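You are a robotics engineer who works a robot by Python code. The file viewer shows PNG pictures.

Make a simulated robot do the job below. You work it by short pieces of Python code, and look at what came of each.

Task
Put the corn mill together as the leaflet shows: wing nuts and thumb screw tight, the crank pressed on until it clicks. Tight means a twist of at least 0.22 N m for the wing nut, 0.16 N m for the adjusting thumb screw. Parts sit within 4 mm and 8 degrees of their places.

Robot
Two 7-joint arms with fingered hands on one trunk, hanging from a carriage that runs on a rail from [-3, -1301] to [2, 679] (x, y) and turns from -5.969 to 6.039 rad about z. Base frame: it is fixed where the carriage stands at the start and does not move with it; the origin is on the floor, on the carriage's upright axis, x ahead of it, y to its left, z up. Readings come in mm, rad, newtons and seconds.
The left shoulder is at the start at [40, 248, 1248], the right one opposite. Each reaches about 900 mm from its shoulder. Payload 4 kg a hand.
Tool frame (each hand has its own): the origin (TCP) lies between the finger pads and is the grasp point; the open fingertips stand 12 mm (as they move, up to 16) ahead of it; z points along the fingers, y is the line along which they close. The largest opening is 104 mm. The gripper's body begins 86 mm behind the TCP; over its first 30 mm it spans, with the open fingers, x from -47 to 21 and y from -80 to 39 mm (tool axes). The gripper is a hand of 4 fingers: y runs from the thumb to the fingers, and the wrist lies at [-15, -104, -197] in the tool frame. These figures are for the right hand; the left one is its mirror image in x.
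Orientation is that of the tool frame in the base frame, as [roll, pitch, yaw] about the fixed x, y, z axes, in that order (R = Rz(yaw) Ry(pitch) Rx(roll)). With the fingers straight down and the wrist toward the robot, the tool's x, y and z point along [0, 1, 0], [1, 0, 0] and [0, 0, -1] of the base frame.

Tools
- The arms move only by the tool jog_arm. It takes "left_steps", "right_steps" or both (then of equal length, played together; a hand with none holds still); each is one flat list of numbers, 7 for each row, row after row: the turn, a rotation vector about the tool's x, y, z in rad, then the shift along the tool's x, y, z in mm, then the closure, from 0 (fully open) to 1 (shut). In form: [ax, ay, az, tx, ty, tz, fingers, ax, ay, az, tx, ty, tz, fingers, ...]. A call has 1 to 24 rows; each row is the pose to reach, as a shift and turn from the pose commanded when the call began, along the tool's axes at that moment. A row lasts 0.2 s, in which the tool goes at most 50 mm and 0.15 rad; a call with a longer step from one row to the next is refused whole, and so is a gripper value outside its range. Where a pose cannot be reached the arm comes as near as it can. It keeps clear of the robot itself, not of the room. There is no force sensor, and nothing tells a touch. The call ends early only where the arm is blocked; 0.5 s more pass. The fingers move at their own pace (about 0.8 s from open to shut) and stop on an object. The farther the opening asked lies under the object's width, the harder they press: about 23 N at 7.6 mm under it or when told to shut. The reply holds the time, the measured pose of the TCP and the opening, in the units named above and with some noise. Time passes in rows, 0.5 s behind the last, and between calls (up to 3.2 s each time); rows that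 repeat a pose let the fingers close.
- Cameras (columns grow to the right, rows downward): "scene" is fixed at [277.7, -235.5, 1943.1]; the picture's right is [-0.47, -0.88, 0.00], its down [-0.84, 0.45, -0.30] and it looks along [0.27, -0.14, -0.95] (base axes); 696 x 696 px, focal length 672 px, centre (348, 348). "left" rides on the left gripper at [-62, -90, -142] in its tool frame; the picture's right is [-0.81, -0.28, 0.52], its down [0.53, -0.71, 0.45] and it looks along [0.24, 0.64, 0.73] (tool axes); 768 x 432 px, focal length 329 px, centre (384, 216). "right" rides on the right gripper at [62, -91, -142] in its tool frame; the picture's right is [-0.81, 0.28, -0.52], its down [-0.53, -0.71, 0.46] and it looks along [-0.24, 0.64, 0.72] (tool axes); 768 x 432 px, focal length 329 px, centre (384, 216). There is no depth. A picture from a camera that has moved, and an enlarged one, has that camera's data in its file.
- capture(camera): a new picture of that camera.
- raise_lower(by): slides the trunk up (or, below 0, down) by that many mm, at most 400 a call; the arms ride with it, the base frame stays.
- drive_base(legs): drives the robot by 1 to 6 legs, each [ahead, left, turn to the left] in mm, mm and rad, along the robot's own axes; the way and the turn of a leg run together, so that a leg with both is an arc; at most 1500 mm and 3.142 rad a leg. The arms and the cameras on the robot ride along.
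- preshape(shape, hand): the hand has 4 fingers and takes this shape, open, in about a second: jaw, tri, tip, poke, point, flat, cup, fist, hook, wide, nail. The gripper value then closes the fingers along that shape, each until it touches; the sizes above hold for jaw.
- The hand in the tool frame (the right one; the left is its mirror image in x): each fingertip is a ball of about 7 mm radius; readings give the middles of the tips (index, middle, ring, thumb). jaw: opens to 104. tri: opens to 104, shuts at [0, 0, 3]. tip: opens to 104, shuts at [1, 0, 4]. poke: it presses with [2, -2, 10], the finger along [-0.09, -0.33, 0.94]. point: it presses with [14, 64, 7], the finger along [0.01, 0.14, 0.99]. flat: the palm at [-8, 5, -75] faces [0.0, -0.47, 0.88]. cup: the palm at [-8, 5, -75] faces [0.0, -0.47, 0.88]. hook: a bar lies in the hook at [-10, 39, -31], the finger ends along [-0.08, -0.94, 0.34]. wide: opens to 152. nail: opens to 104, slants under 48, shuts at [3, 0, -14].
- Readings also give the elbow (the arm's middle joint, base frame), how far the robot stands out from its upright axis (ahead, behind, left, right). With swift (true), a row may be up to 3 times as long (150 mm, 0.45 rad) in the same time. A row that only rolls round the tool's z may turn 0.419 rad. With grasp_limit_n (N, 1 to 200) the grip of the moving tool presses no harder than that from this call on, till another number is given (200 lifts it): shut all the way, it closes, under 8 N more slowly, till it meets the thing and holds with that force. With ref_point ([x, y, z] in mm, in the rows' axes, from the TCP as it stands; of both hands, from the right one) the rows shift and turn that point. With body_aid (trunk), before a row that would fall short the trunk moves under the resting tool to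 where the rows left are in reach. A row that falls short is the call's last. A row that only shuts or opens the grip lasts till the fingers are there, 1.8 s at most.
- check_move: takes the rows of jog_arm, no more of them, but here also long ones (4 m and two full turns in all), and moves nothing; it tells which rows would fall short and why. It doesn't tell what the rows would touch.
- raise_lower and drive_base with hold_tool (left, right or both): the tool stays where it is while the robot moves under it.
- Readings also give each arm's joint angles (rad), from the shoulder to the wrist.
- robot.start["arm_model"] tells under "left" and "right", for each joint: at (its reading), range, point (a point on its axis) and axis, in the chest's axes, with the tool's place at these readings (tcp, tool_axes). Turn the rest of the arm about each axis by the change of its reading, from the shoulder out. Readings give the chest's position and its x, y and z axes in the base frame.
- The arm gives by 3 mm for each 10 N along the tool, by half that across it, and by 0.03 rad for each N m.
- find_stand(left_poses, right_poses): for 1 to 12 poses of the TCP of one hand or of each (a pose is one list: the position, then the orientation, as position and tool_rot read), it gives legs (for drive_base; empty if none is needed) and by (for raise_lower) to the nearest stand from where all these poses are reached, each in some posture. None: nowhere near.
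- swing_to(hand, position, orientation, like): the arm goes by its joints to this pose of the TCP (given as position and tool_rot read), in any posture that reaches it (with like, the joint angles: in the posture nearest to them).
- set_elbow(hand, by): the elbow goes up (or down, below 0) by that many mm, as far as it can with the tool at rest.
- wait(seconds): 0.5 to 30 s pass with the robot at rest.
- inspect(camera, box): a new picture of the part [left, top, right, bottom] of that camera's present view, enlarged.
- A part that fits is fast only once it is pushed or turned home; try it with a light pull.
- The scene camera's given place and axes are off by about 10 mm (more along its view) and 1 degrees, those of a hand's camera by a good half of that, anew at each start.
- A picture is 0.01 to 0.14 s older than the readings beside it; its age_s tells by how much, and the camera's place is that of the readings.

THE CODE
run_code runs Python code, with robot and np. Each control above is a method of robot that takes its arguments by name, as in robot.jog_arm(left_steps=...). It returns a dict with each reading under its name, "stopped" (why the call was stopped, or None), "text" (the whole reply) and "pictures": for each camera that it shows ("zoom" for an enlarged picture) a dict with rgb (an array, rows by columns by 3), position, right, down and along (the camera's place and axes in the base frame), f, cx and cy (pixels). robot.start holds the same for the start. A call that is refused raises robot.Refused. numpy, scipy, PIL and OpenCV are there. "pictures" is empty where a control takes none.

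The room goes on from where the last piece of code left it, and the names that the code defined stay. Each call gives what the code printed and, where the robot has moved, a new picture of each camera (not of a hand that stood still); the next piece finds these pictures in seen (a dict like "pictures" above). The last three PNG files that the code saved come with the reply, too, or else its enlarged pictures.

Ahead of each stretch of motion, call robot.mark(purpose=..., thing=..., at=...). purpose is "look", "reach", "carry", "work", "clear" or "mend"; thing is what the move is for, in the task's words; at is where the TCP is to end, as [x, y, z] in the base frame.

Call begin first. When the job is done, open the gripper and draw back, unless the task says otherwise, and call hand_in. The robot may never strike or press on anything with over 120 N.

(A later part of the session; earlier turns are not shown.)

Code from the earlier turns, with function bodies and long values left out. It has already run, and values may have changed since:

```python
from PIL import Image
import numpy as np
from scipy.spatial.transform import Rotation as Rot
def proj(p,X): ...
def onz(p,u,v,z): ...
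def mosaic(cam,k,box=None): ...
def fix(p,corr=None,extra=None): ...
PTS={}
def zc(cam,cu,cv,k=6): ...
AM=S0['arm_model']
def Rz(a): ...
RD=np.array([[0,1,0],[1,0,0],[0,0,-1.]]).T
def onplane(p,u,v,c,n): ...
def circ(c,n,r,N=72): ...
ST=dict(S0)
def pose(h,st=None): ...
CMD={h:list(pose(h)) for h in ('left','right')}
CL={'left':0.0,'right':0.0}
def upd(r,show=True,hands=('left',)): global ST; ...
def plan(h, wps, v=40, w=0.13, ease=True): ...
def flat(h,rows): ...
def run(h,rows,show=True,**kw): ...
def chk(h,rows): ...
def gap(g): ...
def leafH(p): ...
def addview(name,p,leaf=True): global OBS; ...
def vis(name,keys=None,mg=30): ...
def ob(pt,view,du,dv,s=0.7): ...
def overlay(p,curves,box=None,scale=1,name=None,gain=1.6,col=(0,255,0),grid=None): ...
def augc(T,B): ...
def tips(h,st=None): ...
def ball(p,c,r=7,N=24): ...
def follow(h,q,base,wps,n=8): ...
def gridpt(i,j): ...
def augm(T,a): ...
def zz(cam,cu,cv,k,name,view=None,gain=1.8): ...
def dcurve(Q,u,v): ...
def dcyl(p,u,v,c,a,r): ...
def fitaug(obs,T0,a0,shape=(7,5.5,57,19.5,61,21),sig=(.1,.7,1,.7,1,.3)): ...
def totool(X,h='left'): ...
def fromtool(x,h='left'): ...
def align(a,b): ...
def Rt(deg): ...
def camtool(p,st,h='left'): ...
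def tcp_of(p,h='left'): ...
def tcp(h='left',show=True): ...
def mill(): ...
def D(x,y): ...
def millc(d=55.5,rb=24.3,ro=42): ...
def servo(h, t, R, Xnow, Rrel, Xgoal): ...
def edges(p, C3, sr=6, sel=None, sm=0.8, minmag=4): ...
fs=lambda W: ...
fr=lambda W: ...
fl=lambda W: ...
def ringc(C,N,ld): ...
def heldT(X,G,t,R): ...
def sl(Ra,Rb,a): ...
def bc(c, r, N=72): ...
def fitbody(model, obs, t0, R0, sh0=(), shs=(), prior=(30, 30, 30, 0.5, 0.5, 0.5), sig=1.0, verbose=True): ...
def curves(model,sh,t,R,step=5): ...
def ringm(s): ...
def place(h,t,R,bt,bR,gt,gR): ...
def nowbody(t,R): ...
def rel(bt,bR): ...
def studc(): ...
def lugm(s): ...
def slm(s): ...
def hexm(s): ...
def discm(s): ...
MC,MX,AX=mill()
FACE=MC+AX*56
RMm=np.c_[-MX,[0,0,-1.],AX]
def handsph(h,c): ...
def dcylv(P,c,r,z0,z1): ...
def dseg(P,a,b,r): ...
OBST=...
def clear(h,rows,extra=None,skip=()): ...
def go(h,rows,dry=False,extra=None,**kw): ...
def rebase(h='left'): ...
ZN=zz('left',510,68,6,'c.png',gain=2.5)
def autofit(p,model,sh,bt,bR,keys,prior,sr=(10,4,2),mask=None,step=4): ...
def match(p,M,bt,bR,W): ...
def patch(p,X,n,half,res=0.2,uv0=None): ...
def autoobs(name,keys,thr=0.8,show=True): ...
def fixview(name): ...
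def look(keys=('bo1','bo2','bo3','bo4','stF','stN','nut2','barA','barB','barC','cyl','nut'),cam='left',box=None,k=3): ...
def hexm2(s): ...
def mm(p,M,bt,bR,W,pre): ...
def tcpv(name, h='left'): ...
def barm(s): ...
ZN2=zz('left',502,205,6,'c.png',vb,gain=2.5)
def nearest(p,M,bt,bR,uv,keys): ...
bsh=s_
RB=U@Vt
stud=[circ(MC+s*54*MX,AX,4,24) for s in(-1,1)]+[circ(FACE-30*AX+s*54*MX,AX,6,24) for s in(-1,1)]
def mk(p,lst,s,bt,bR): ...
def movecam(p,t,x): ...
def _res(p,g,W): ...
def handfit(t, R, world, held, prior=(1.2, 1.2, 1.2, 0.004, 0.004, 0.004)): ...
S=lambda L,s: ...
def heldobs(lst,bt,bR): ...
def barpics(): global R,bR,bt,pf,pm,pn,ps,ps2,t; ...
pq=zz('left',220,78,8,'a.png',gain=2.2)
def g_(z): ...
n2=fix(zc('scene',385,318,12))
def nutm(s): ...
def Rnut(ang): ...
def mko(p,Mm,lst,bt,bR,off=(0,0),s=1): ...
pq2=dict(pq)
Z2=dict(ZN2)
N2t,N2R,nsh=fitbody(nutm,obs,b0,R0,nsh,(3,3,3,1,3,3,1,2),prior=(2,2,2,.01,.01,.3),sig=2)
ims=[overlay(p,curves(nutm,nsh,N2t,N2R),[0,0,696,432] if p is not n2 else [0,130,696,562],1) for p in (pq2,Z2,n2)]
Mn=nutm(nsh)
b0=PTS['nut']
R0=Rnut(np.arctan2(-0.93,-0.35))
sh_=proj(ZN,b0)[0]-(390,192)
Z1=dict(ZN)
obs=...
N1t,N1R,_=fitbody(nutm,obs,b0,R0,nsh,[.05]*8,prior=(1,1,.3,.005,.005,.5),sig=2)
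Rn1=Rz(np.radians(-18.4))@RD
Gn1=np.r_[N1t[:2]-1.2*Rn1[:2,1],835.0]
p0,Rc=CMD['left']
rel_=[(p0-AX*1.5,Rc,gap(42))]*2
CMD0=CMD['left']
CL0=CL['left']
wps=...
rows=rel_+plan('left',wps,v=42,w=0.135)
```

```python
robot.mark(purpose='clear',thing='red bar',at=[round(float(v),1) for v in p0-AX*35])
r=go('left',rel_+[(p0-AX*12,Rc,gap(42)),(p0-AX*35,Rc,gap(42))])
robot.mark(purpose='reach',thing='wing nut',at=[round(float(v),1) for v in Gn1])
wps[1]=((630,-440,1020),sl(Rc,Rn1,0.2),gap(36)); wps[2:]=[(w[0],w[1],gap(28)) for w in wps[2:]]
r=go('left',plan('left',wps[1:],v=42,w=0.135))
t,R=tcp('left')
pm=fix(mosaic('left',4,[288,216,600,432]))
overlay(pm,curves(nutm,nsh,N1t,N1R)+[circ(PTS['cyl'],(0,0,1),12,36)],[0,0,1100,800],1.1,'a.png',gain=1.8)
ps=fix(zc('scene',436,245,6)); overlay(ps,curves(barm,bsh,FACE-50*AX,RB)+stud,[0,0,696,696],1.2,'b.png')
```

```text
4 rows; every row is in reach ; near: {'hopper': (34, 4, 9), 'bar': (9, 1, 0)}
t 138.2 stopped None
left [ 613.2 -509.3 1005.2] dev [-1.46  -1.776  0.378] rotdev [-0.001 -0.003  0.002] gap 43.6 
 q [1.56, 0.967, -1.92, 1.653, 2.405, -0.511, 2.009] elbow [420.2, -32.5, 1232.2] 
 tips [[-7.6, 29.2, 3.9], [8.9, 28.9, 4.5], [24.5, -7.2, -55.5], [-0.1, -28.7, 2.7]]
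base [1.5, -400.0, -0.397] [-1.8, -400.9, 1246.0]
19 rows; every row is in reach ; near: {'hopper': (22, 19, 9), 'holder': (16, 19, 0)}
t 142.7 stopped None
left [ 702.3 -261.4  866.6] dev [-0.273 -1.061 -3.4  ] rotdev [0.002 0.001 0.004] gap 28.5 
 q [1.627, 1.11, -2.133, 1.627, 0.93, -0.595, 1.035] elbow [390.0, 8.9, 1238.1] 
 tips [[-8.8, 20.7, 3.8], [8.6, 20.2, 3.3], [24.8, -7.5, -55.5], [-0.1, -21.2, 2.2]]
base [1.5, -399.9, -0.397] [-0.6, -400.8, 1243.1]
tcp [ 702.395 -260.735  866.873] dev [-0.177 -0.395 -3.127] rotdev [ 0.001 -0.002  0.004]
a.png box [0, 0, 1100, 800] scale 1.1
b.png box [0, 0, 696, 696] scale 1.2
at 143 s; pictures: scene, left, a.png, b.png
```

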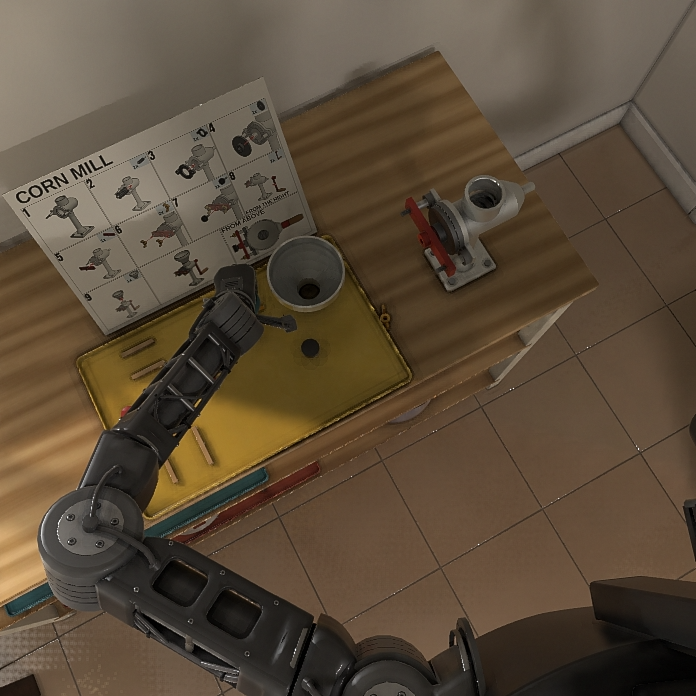

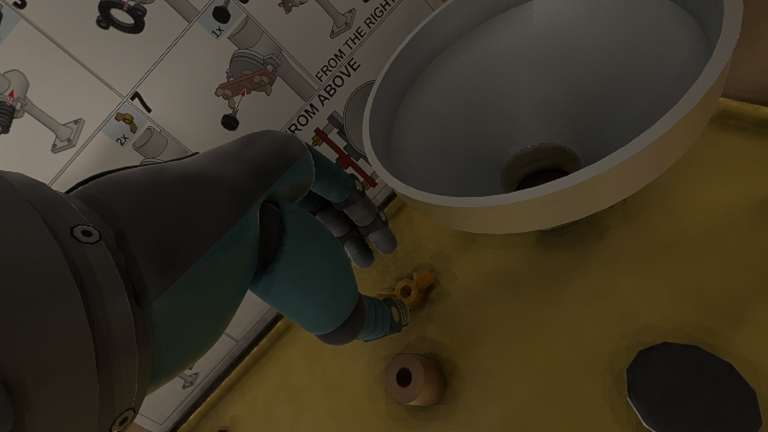

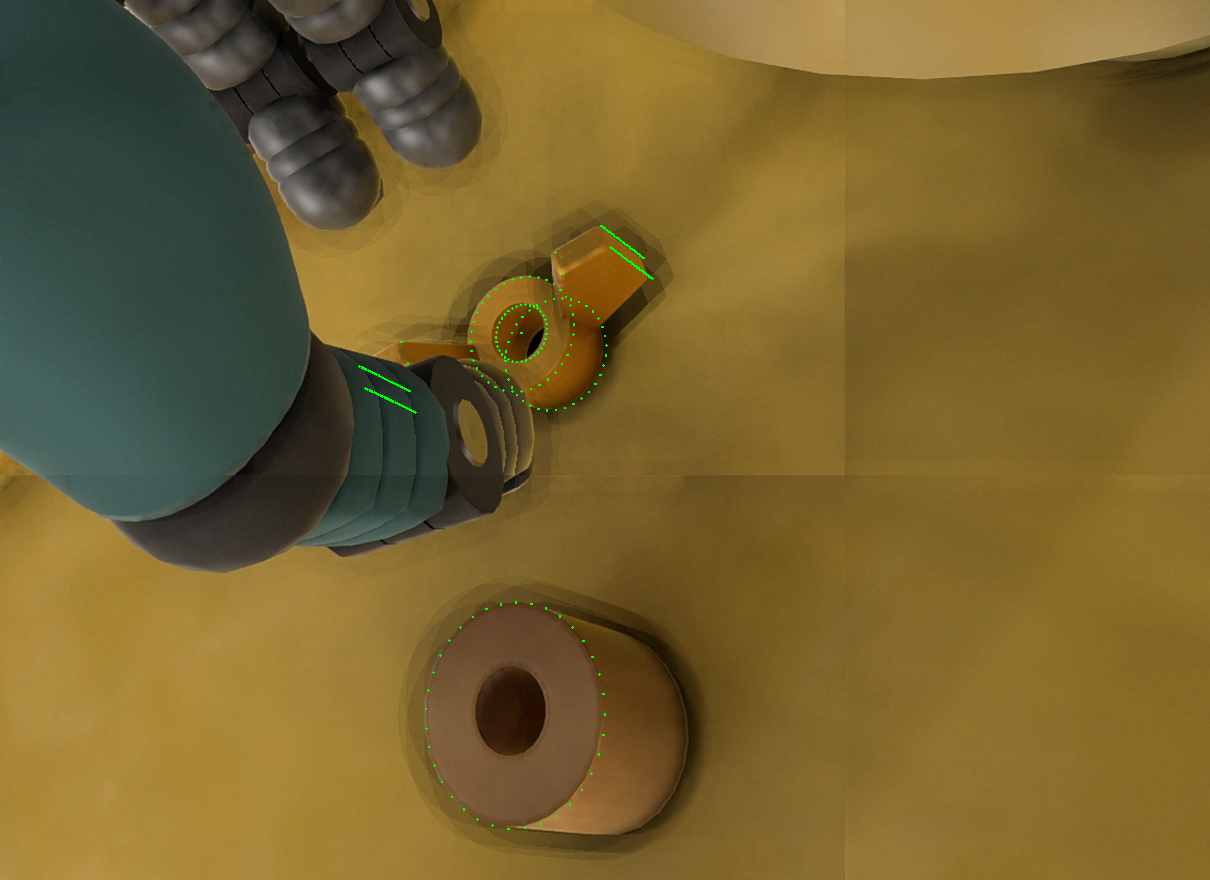

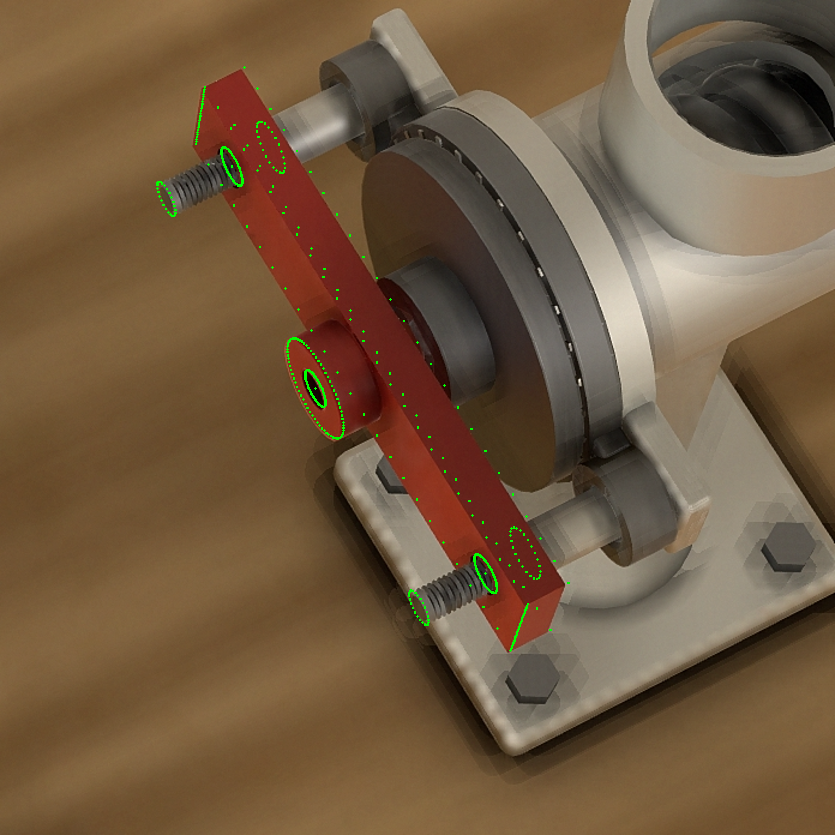

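```python
G=np.r_[Gn1[:2]+[0.2,0.3],836.8]
rows=[(np.r_[G[:2],z],Rn1,gap(g)) for z,g in ((858,26),(846,25),(839.5,25),(G[2],25))]+[(G,Rn1,1.0)]*5
r=go('left',rows,grasp_limit_n=12)
t,R=tcp('left')
pm=fix(zc('left',385,280,4))
overlay(pm,curves(nutm,nsh,N1t,N1R)+[circ(PTS['cyl'],(0,0,1),12,36)],[0,0,768,432],1.5,'a.png',gain=1.8)
```

```text
9 rows; every row is in reach ; near: {'hopper': (16, 4, 11), 'table': (2, 9, 0), 'holder': (2, 4, 1)}
t 146.1 stopped None
left [ 703.3 -260.6  835.8] dev [ 0.527 -0.561 -1.   ] rotdev [0.002 0.001 0.004] gap 9.7 
 q [1.548, 1.072, -2.121, 1.571, 0.867, -0.546, 1.094] elbow [402.2, -5.5, 1223.3] 
 tips [[-9.0, 7.5, 3.3], [8.5, 12.2, 3.4], [25.4, -5.4, -64.8], [0.1, -10.9, 2.0]]
base [1.5, -399.9, -0.397] [-0.6, -400.8, 1243.1]
tcp [ 703.52  -260.887  837.053] dev [ 0.747 -0.847  0.253] rotdev [ 0.002 -0.001  0.003]
a.png box [0, 0, 768, 432] scale 1.5
at 146 s; pictures: scene, left, a.png
```

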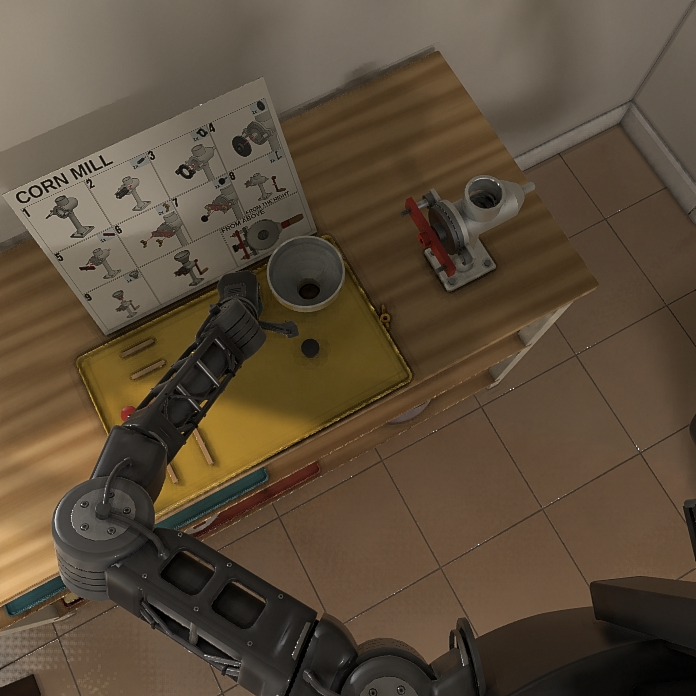

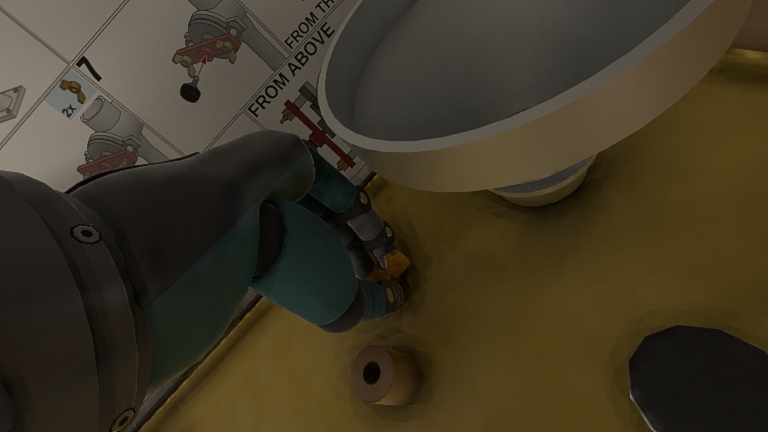

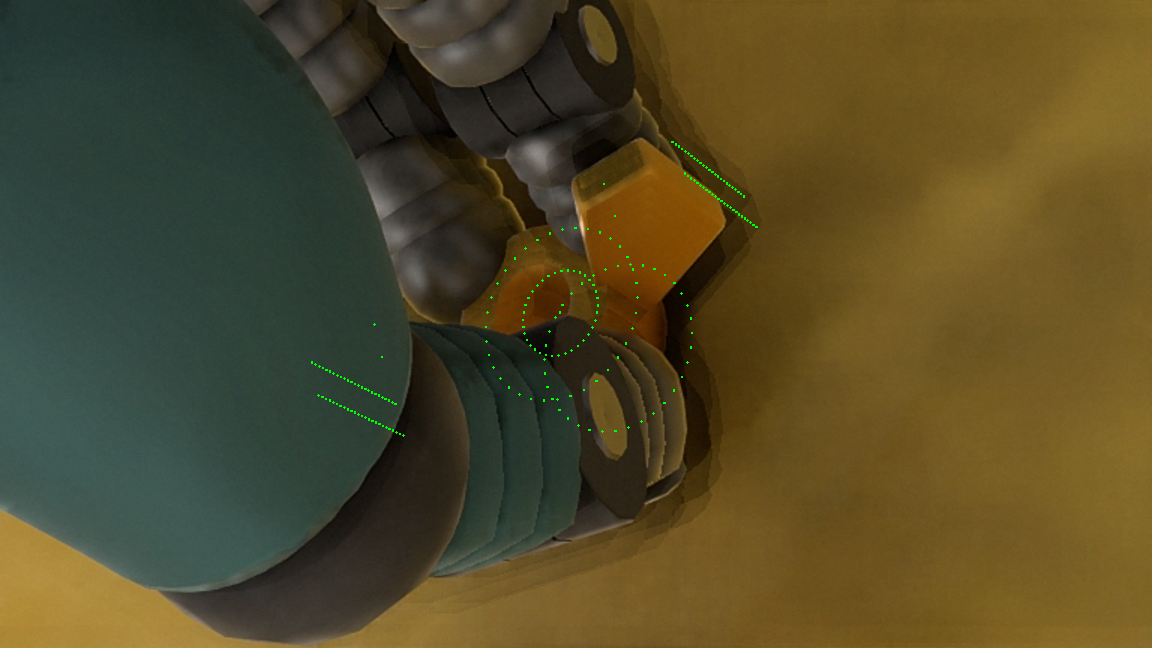

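```python
robot.mark(purpose='carry',thing='wing nut',at=[703,-258,880])
rows=[(G+[0,0,z],Rn1,1.0) for z in (4,11,20,32)]
r=go('left',rows)
t,R=tcp('left')
pm=fix(zc('left',385,280,6))
overlay(pm,curves(nutm,nsh,N1t+[0,0,32]+R@[2.5,0.5,0],N1R),[0,0,768,432],1.5,'a.png',gain=1.8,grid=50)
```

```text
4 rows; every row is in reach ; near: {'hopper': (17, 1, 11), 'table': (6, 1, 0), 'holder': (14, 1, 1)}
t 147.4 stopped None
left [ 701.5 -262.1  869.6] dev [-1.273 -2.061  0.8  ] rotdev [ 0.001 -0.004 -0.005] gap 9.6 
 q [1.611, 1.117, -2.105, 1.628, 0.937, -0.6, 1.011] elbow [394.5, 10.4, 1236.6] 
 tips [[-8.2, 8.6, 4.0], [8.5, 12.2, 3.4], [25.0, -5.7, -66.8], [-0.9, -11.2, 2.4]]
base [1.5, -399.9, -0.397] [-0.7, -400.8, 1243.0]
tcp [ 702.568 -261.829  869.541] dev [-0.204 -1.789  0.741] rotdev [ 0.001 -0.002 -0.005]
a.png box [0, 0, 768, 432] scale 1.5
at 147 s; pictures: scene, left, a.png
```

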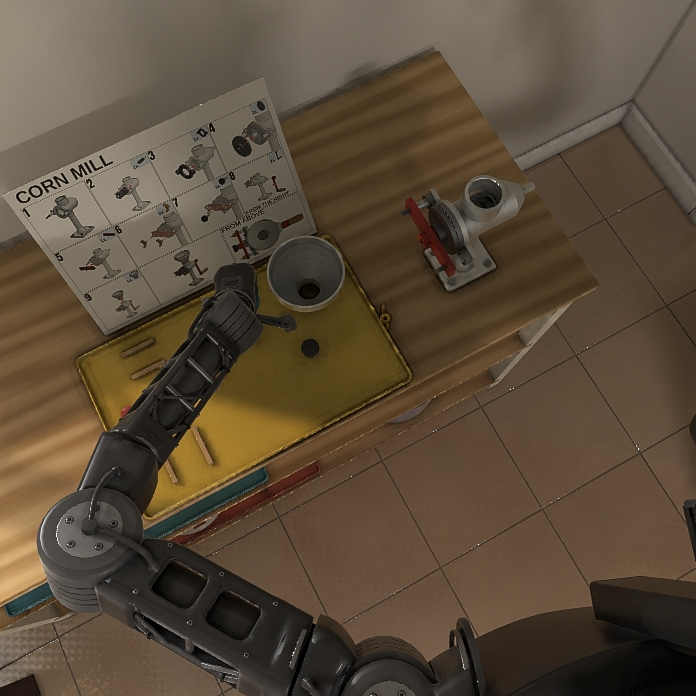

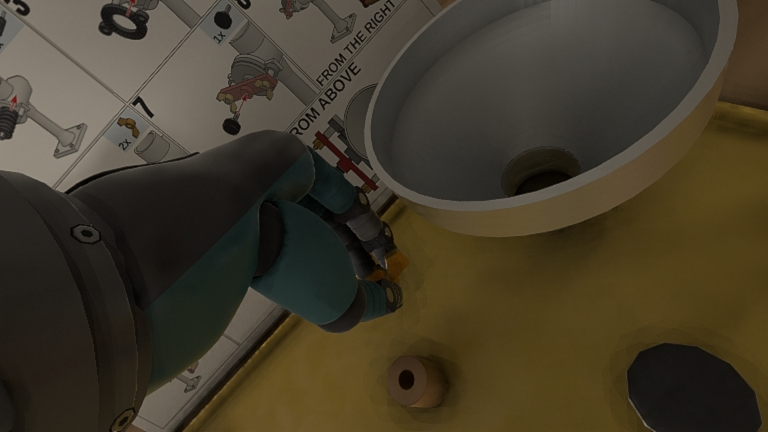

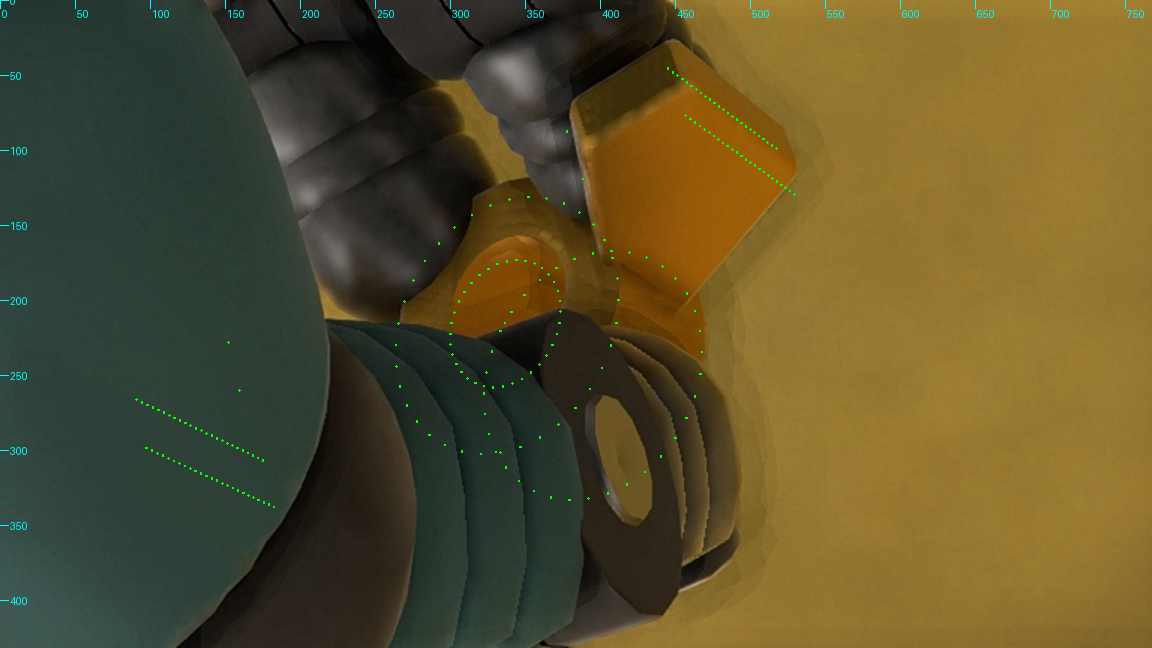

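```python
b0=N1t+[0,0,32]+R@[2.0,1.5,0]
obs=mko(pm,Mn,[((571,102),'i'),((586,143),'i'),((673,39),'o'),((690,85),'o'),((783,127),'w'),((798,172),'w')],b0,N1R,s=1.5)
print([o[1] for o in obs])
obs+=[(pm,'bore',S([(455,295),(470,260),(500,240),(525,236),(552,250),(566,280),(563,305)],1.5)),(pm,'top',S([(400,312),(475,195),(520,178),(618,270),(617,310)],1.5)),(pm,'bot',S([(700,300),(706,335),(703,358)],1.5))]
bt,bR,_=fitbody(nutm,obs,b0,N1R,nsh,[.1]*8,prior=(2,2,1,.1,.1,.2),sig=1.5)
overlay(pm,curves(nutm,nsh,bt,bR),[0,0,768,432],1.5,'a.png',gain=1.8)
INH=(R.T@(bt-t),R.T@bR); print(INH)
```

```text
['ipr', 'ipl', 'opr', 'opl', 'wpr', 'wpl']
t [ 705.791 -259.793  866.808] rot vs R0 (deg) [ 0.554 -2.131  0.305] shape [20.625 13.138 11.736  1.742 20.724 -1.77   8.45  10.6  ] rms 0.57 sd [0.588 0.149 0.747] [0.364 0.62  0.461]
a.png box [0, 0, 768, 432] scale 1.5
(array([2.959, 2.395, 2.741]), array([[ 0.   , -1.   ,  0.01 ],
       [ 0.999, -0.   , -0.039],
       [ 0.039,  0.01 ,  0.999]]))
at 147 s; pictures: a.png
```

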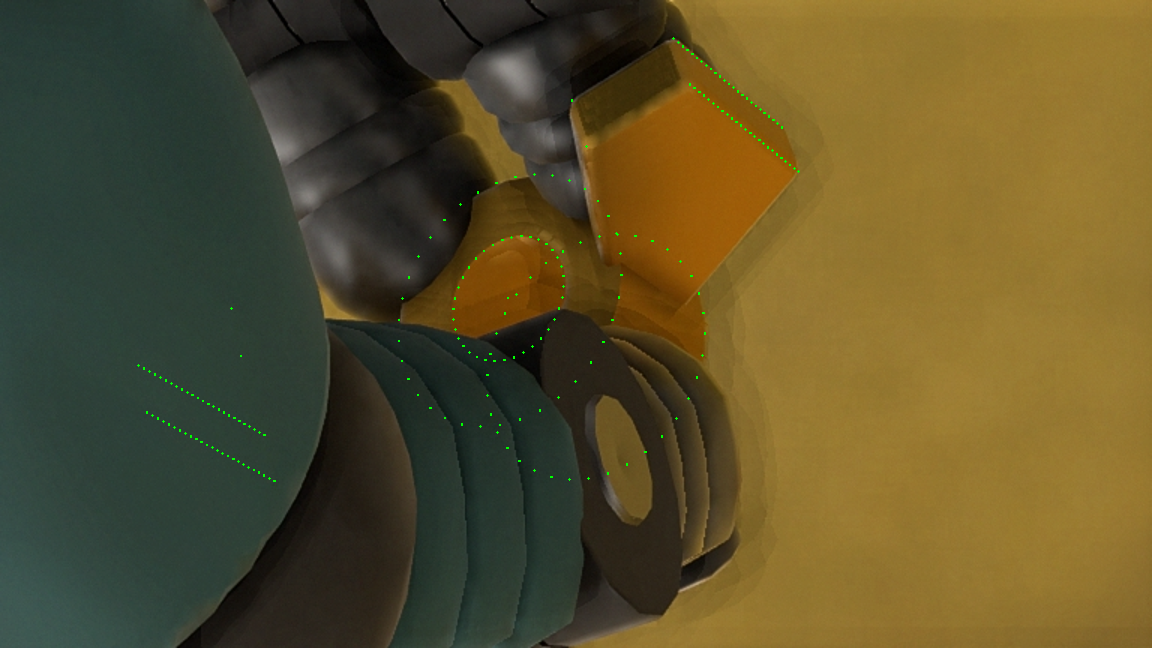

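```python
STF=PTS['stF'].copy(); STN=PTS['stN'].copy()
def nutpose(tip,spin,d,INH_=None):
    # tool pose that holds the nut on the stud's axis, seat face d mm past the tip (negative: before), rolled by spin degrees
    a,Rb=INH_ or INH
    Rt_=RMm@Rz(np.radians(spin))@align(Rb[:,2],np.array([0,0,1.]))
    return tip+AX*d-Rt_@(a+Rb[:,2]*nsh[7]),Rt_
base=(-400.5,-0.3925,1245)
q0=np.array(ST['left_joint angles'])
for sp in range(-80,141,20):
    p_,R_=nutpose(STF,sp,0)
    print(sp,clear('left',[(p_,R_,0.9)],skip=('studF','bar')),chk('left',[(p_,R_,1.0)]).split('\n')[0][:100])
p_,R_=nutpose(STF,-60,-8)
wps=[(G+[0,6,80],Rn1,1.0),((690,-290,1000),sl(Rn1,R_,0.3),1.0),((672,-420,1025),sl(Rn1,R_,0.8),1.0),(p_-AX*20,R_,1.0),(p_,R_,1.0)]
print(np.degrees(Rot.from_matrix(R_@Rn1.T).as_rotvec()))
rows=plan('left',wps,v=42,w=0.135); go('left',rows,dry=True)
q1,_,_=o=follow('left',q0,base,[(w[0],w[1]) for w in wps]); print(o)
print(follow('left',q1,base,[nutpose(STF,s,0) for s in range(-60,121,30)]))
print(AM['left']['range'])
```

```text
-80 {'hopper': (16, 1, 15)} left hand would fall short: row 1 (row 1: the arm is stretched; short by 14.0 mm and 0.14 rad; the l
-60 {} left hand would fall short: row 1 (row 1: joint 4 at its end (1 is at the shoulder); short by 125.0 
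-40 {} every row is in reach
-20 {'hopper': (28, 1, 9)} every row is in reach
0 {'hopper': (25, 1, 9)} every row is in reach
20 {'hopper': (25, 1, 10)} every row is in reach
40 {'hopper': (22, 1, 10)} every row is in reach
60 {'hopper': (24, 1, 10)} every row is in reach
80 {'hopper': (31, 1, 11)} every row is in reach
100 {'hopper': (11, 1, 13)} every row is in reach
120 {'hopper': (-17, 1, 13), 'screw': (12, 1, 14)} every row is in reach
140 {'hopper': (-39, 1, 13), 'screw': (-15, 1, 14), 'table': (27, 1, 14)} every row is in reach
[-10.167 118.788 121.781]
24 rows; every row is in reach ; near: {'hopper': (25, 1, 6), 'studF': (7, 24, 5), 'bar': (20, 24, 5)}
(array([ 1.096,  0.426, -0.842,  0.601,  2.139, -1.71 ,  2.584]), np.float64(0.2), np.float64(0.03))
(array([ 0.535,  0.687, -0.869,  1.394,  0.732,  0.538,  1.288]), np.float64(0.0), np.float64(0.3))
[[-1.15192, 2.96706], [-0.40143, 2.56563], [-2.56563, 2.56563], [0.03491, 2.51327], [-2.86234, 2.86234], [-2.00713, 2.00713], [-3.00197, 3.00197]]
at 147 s; pictures: scene
```

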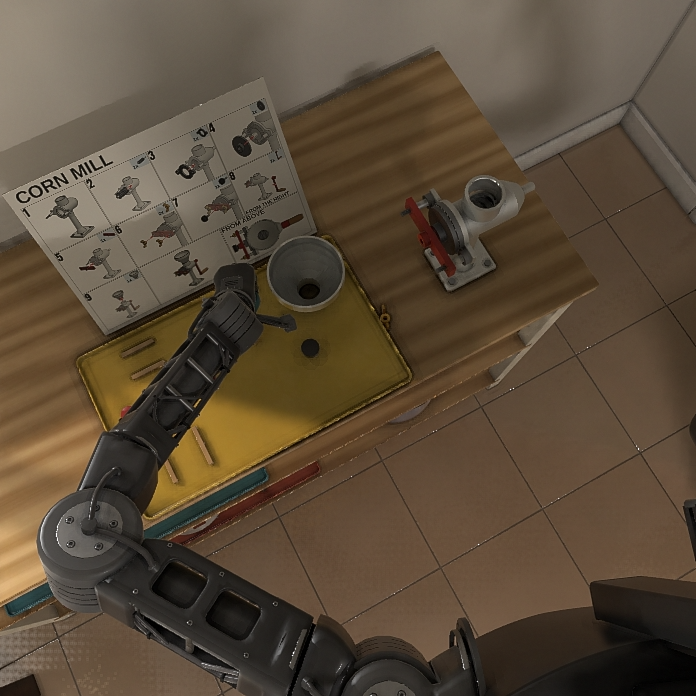

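```python
for sp in range(-100,181,20):
    p_,R_=nutpose(STN,sp,0)
    print(sp,clear('left',[(p_,R_,0.7)],skip=('studN','bar')))
for s0 in (-70,-50,-30):
    p_,R_=nutpose(STN,s0,-8)
    wps=[(G+[0,6,80],Rn1,1.0),((680,-290,1000),sl(Rn1,R_,0.3),1.0),((590,-420,1020),sl(Rn1,R_,0.8),1.0),(p_-AX*20,R_,1.0),(p_,R_,1.0)]
    print(s0,np.degrees(Rot.from_matrix(R_@Rn1.T).as_rotvec()))
    rows=plan('left',wps,v=42,w=0.135); go('left',rows,dry=True)
    q1,_,_=o=follow('left',q0,base,[(w[0],w[1]) for w in wps]); print(o)
    print(follow('left',q1,base,[nutpose(STN,s,0) for s in range(s0,s0+181,30)]))
    print(chk('left',rows[3::3]+[nutpose(STN,s,0)+(1.0,) for s in range(s0,s0+181,15)]))
```

```text
-100 {'hopper': (-28, 1, 15)}
-80 {'hopper': (6, 1, 15)}
-60 {}
-40 {}
-20 {}
0 {}
20 {}
40 {}
60 {}
80 {}
100 {}
120 {}
140 {'screw': (24, 1, 14), 'table': (27, 1, 14)}
160 {'hopper': (29, 1, 13), 'screw': (-15, 1, 14), 'table': (11, 1, 14)}
180 {'hopper': (-5, 1, 14), 'screw': (-33, 1, 14), 'table': (9, 1, 14)}
-70 [  0.507 124.045 126.831]
25 rows; every row is in reach ; near: {'hopper': (25, 1, 6), 'studN': (7, 25, 5), 'bar': (19, 25, 0)}
(array([ 0.898,  0.751, -1.016,  1.288,  2.456, -1.401,  2.83 ]), np.float64(0.0), np.float64(0.14))
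(array([ 0.051,  0.58 , -0.467,  1.844,  0.572,  0.193,  1.267]), np.float64(0.1), np.float64(0.16))
every row is in reach
left fingertips at the last pose, as now bent (base frame): [[562.0, -519.0, 1018.0], [571.0, -518.0, 1003.0], [559.0, -450.0, 980.0], [546.0, -518.0, 1004.0]]
-50 [-20.039 113.132 116.298]
23 rows; every row is in reach ; near: {'hopper': (25, 1, 6), 'studN': (7, 23, 5), 'bar': (19, 23, 0)}
(array([ 0.936,  0.845, -1.068,  1.457,  2.304, -1.232,  2.676]), np.float64(0.0), np.float64(0.33))
(array([ 0.15 ,  0.608, -0.572,  1.687,  0.422,  0.519,  1.185]), np.float64(0.1), np.float64(0.31))
every row is in reach
left fingertips at the last pose, as now bent (base frame): [[558.0, -519.0, 1018.0], [571.0, -518.0, 1007.0], [567.0, -450.0, 981.0], [547.0, -518.0, 999.0]]
-30 [-37.518 100.838 104.259]
21 rows; every row is in reach ; near: {'hopper': (25, 1, 6), 'studN': (7, 21, 5), 'bar': (20, 21, 0)}
(array([ 0.961,  0.934, -1.115,  1.632,  2.119, -1.036,  2.568]), np.float64(0.0), np.float64(0.43))
(array([ 0.252,  0.589, -0.631,  1.514,  0.26 ,  0.805,  1.085]), np.float64(0.1), np.float64(0.42))
every row is in reach
left fingertips at the last pose, as now bent (base frame): [[554.0, -519.0, 1016.0], [570.0, -518.0, 1010.0], [575.0, -450.0, 985.0], [550.0, -518.0, 995.0]]
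at 147 s; pictures: scene
```

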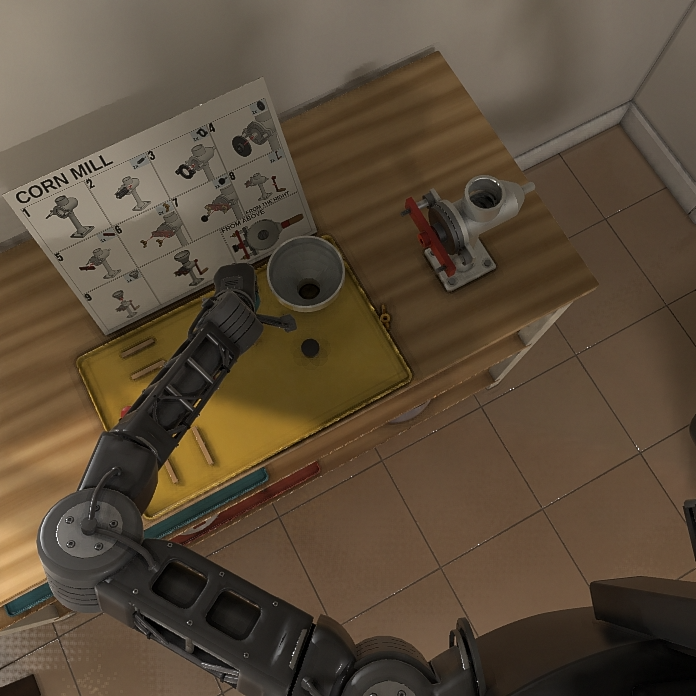

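```python
p_,R_=nutpose(STN,-50,-6)
robot.mark(purpose='carry',thing='wing nut',at=[round(float(v),1) for v in p_])
wps=[(G+[0,6,80],Rn1,1.0),((680,-290,1000),sl(Rn1,R_,0.3),1.0),((590,-420,1020),sl(Rn1,R_,0.8),1.0),(p_-AX*20,R_,1.0),(p_,R_,1.0)]
r=go('left',plan('left',wps,v=42,w=0.135))
studs=[circ(c,AX,3.3,24) for c in(STF,STN)]+[circ(c+AX*16,AX,4.5,24) for c in (STF,STN)]
def nutpics(tip,k=12):
    global t,R,bt,bR,pm,ps
    t,R=tcp('left'); bt,bR=nowbody(t,R)
    print('seat vs tip',(bt+bR[:,2]*nsh[7]-tip)@RMm,'tilt',np.degrees(bR[:,2]@RMm)[:2])
    pm=fix(zc('left',392,282,5)); overlay(pm,curves(nutm,nsh,bt,bR)+studs+curves(barm,bsh,FACE-50*AX,RB),[0,0,765,430],1.5,'a.png',gain=1.8,grid=50)
    sc=fix(dict(robot.capture(camera='scene')['pictures']['scene'],cam='scene')); u,v=proj(sc,tip-AX*4)[0]
    ps=fix(zc('scene',u,v,k)); overlay(ps,curves(nutm,nsh,bt,bR)+studs,[0,0,696,696],1.4,'b.png',grid=50)
nutpics(STN)
```

```text
23 rows; every row is in reach ; near: {'hopper': (25, 1, 6), 'studN': (5, 23, 5), 'bar': (17, 23, 0)}
t 152.8 stopped None
left [ 566.1 -510.8 1004.7] dev [ 2.354 -2.336  0.369] rotdev [-0.002  0.002 -0.   ] gap 10.0 
 q [1.297, 0.888, -1.593, 1.443, 2.644, -1.096, 2.492] elbow [422.3, -59.9, 1182.0] 
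 tips [[-8.1, 7.6, 3.6], [8.6, 12.0, 4.2], [24.7, -4.0, -65.9], [0.2, -11.8, 1.8]]
base [1.5, -399.9, -0.397] [-0.6, -401.0, 1243.5]
tcp [ 565.611 -510.254 1004.055] dev [ 1.864 -1.79  -0.276] rotdev [0.    0.001 0.001]
seat vs tip [-1.877  0.275 -4.213] tilt [-0.031  0.005]
a.png box [0, 0, 765, 430] scale 1.5
b.png box [0, 0, 696, 696] scale 1.4
at 153 s; pictures: scene, left, a.png, b.png
```

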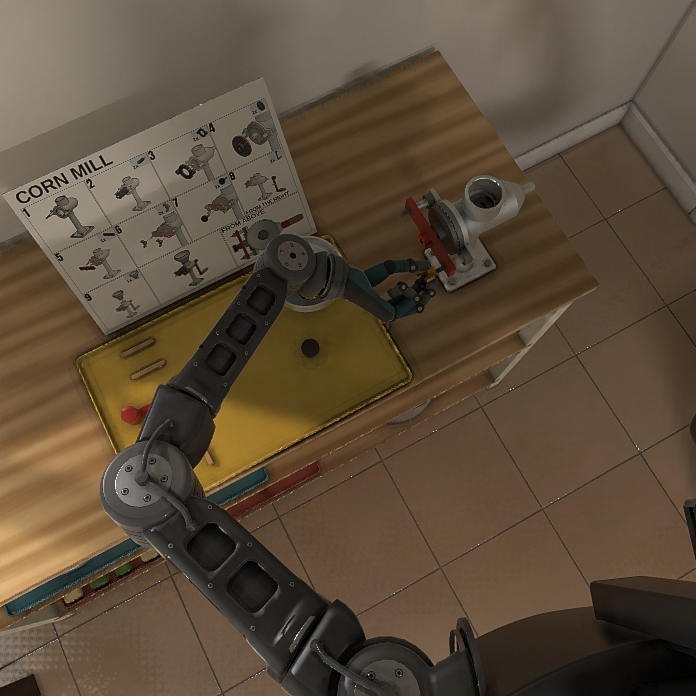

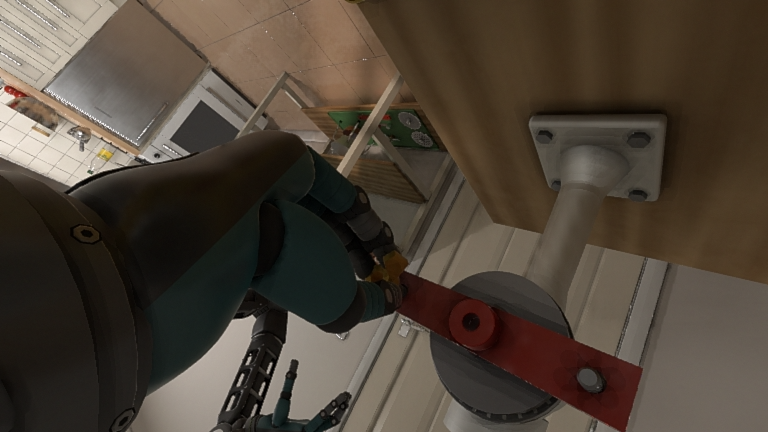

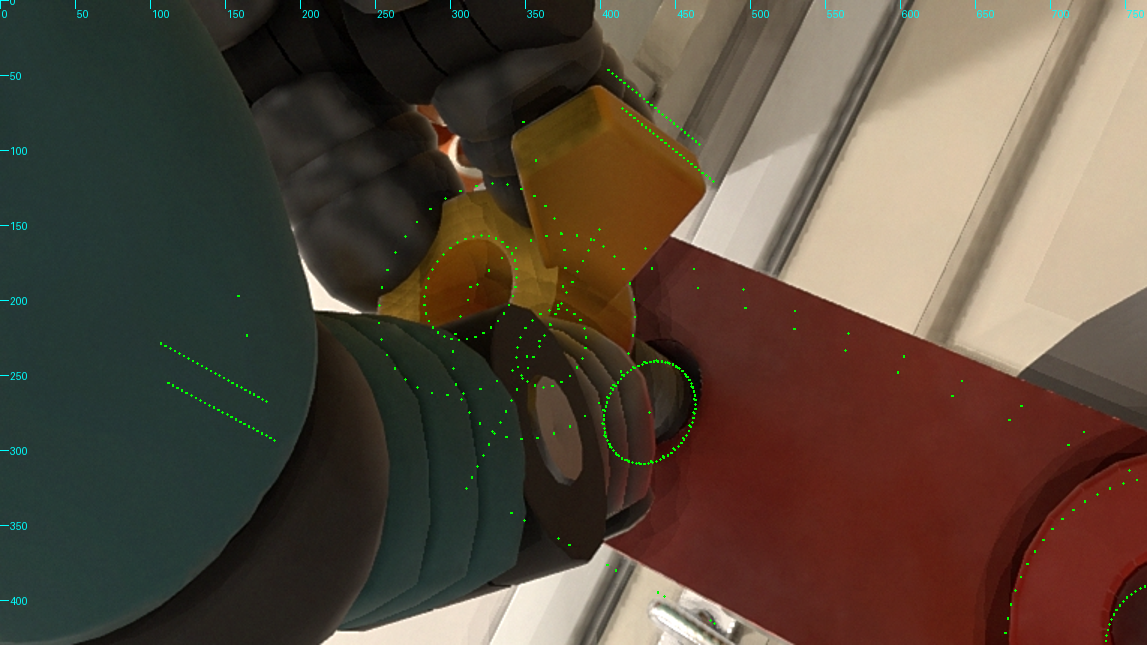

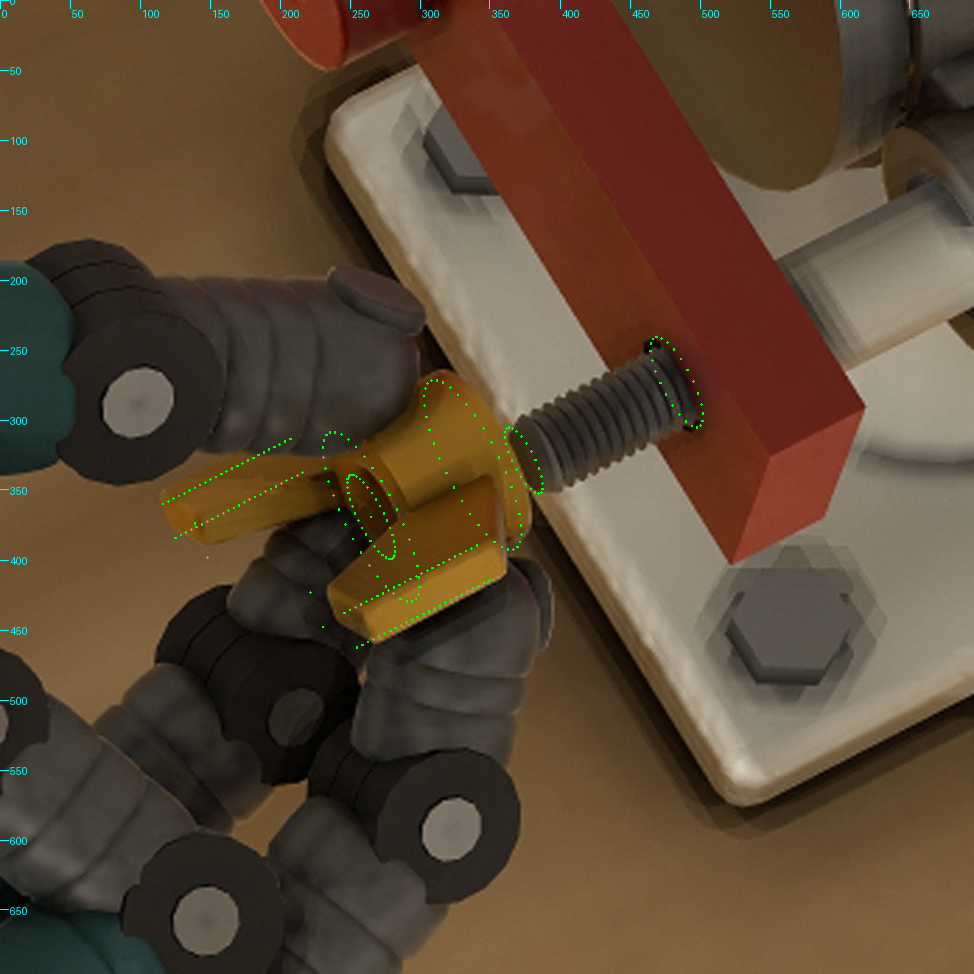

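```python
pw=fix(mosaic('left',3,[384,72,768,432]))
overlay(pw,curves(barm,bsh,FACE-50*AX,RB)+studs+[circ(PTS[k],(0,0,1),6,12) for k in('bo1','bo2','bo3','bo4')],[0,0,900,1080],1.0,'a.png',gain=1.8,grid=50); print(pw['org'])
```

```text
a.png box [0, 0, 900, 1080] scale 1.0
(256, 0)
at 153 s; pictures: a.png
```

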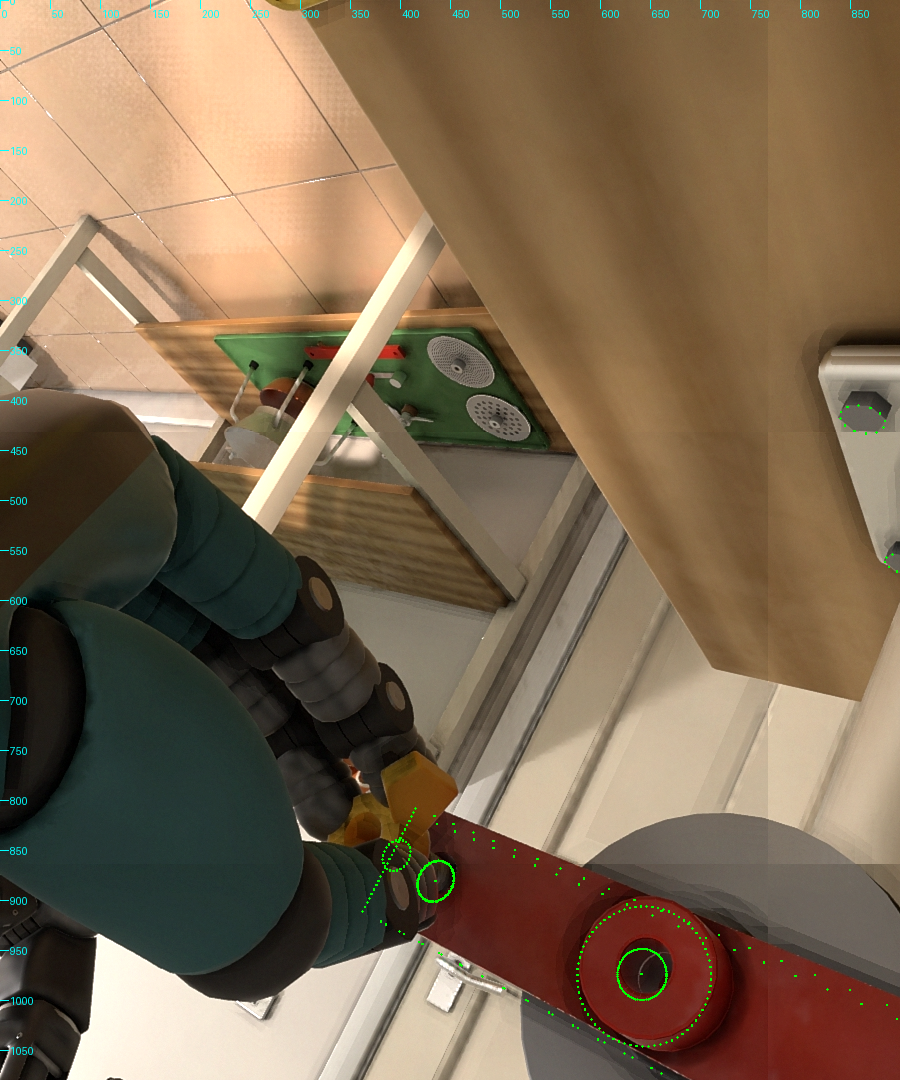

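```python
vn=look(keys=('bo1','bo2','bo3','bo4','stF'),box=[512,100,768,432])
t2,R2=tcpv(vn); print(t2-t)
pm=zz('left',392,282,5,'x.png',view=vn)
obs=mko(pm,Mn,[((512,140),'i'),((527,174),'i'),((597,85),'o'),((611,124),'o'),((695,155),'w'),((706,192),'w')],bt,bR,s=1.5)
obs+=[(pm,'bore',S([(423,295),(437,262),(460,243),(482,238),(505,250),(516,275),(512,303)],1.5)),(pm,'top',S([(380,305),(445,202),(480,189),(557,275),(555,305)],1.5)),(pm,'bot',S([(630,285),(635,315),(631,350)],1.5))]
obs+=mko(ps,Mn,[((328,590),'i'),((352,605),'o'),((375,643),'o'),((340,622),'i'),((492,539),'w'),((506,577),'w'),((160,493),'o'),((205,543),'i')],bt,bR,s=1.4)
obs+=[(ps,'bot',S([(440,370),(470,385),(500,425),(522,480),(530,515)],1.4))]
print([o[1] for o in obs])
bt2,bR2,_=fitbody(nutm,obs,bt,bR,nsh,[.1]*8,prior=(2,2,2,.1,.1,.2),sig=1.5)
print('seat vs tip',(bt2+bR2[:,2]*nsh[7]-STN)@RMm,'tilt',np.degrees(bR2[:,2]@RMm)[:2]); print(R2.T@(bt2-t2))
overlay(pm,curves(nutm,nsh,bt2,bR2)+studs,[0,0,765,430],1.5,'a.png',gain=1.8);overlay(ps,curves(nutm,nsh,bt2,bR2)+studs,[50,200,450,520],3,'b.png',gain=2)
```

```text
{'bo1': ('l10', 0.88, array([0.1, 1.3, 0. ])), 'bo4': ('l10', 0.86, array([0.6, 2.9, 0. ]))}
l24 view correction [-0.797 -1.086  1.444] [-0.185  0.591 -0.306] rms 0.7
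[0.058 0.1   0.9  ]
['ipl', 'ipl', 'opr', 'opl', 'wpr', 'wpl', 'bore', 'top', 'bot', 'inl', 'onl', 'onr', 'inr', 'wnl', 'wnr', 'opl', 'ipr', 'bot']
t [ 561.602 -513.258 1006.077] rot vs R0 (deg) [-2.378  1.079  1.77 ] shape [20.628 13.248 11.738  1.742 20.655 -1.791  8.486 10.754] rms 2.41 sd [0.073 0.09  0.08 ] [0.227 0.455 0.245]
seat vs tip [-1.811 -0.644 -3.888] tilt [-0.769  2.509]
[3.494 2.269 3.174]
a.png box [0, 0, 765, 430] scale 1.5
b.png box [50, 200, 450, 520] scale 3
at 153 s; pictures: x.png, a.png, b.png
```

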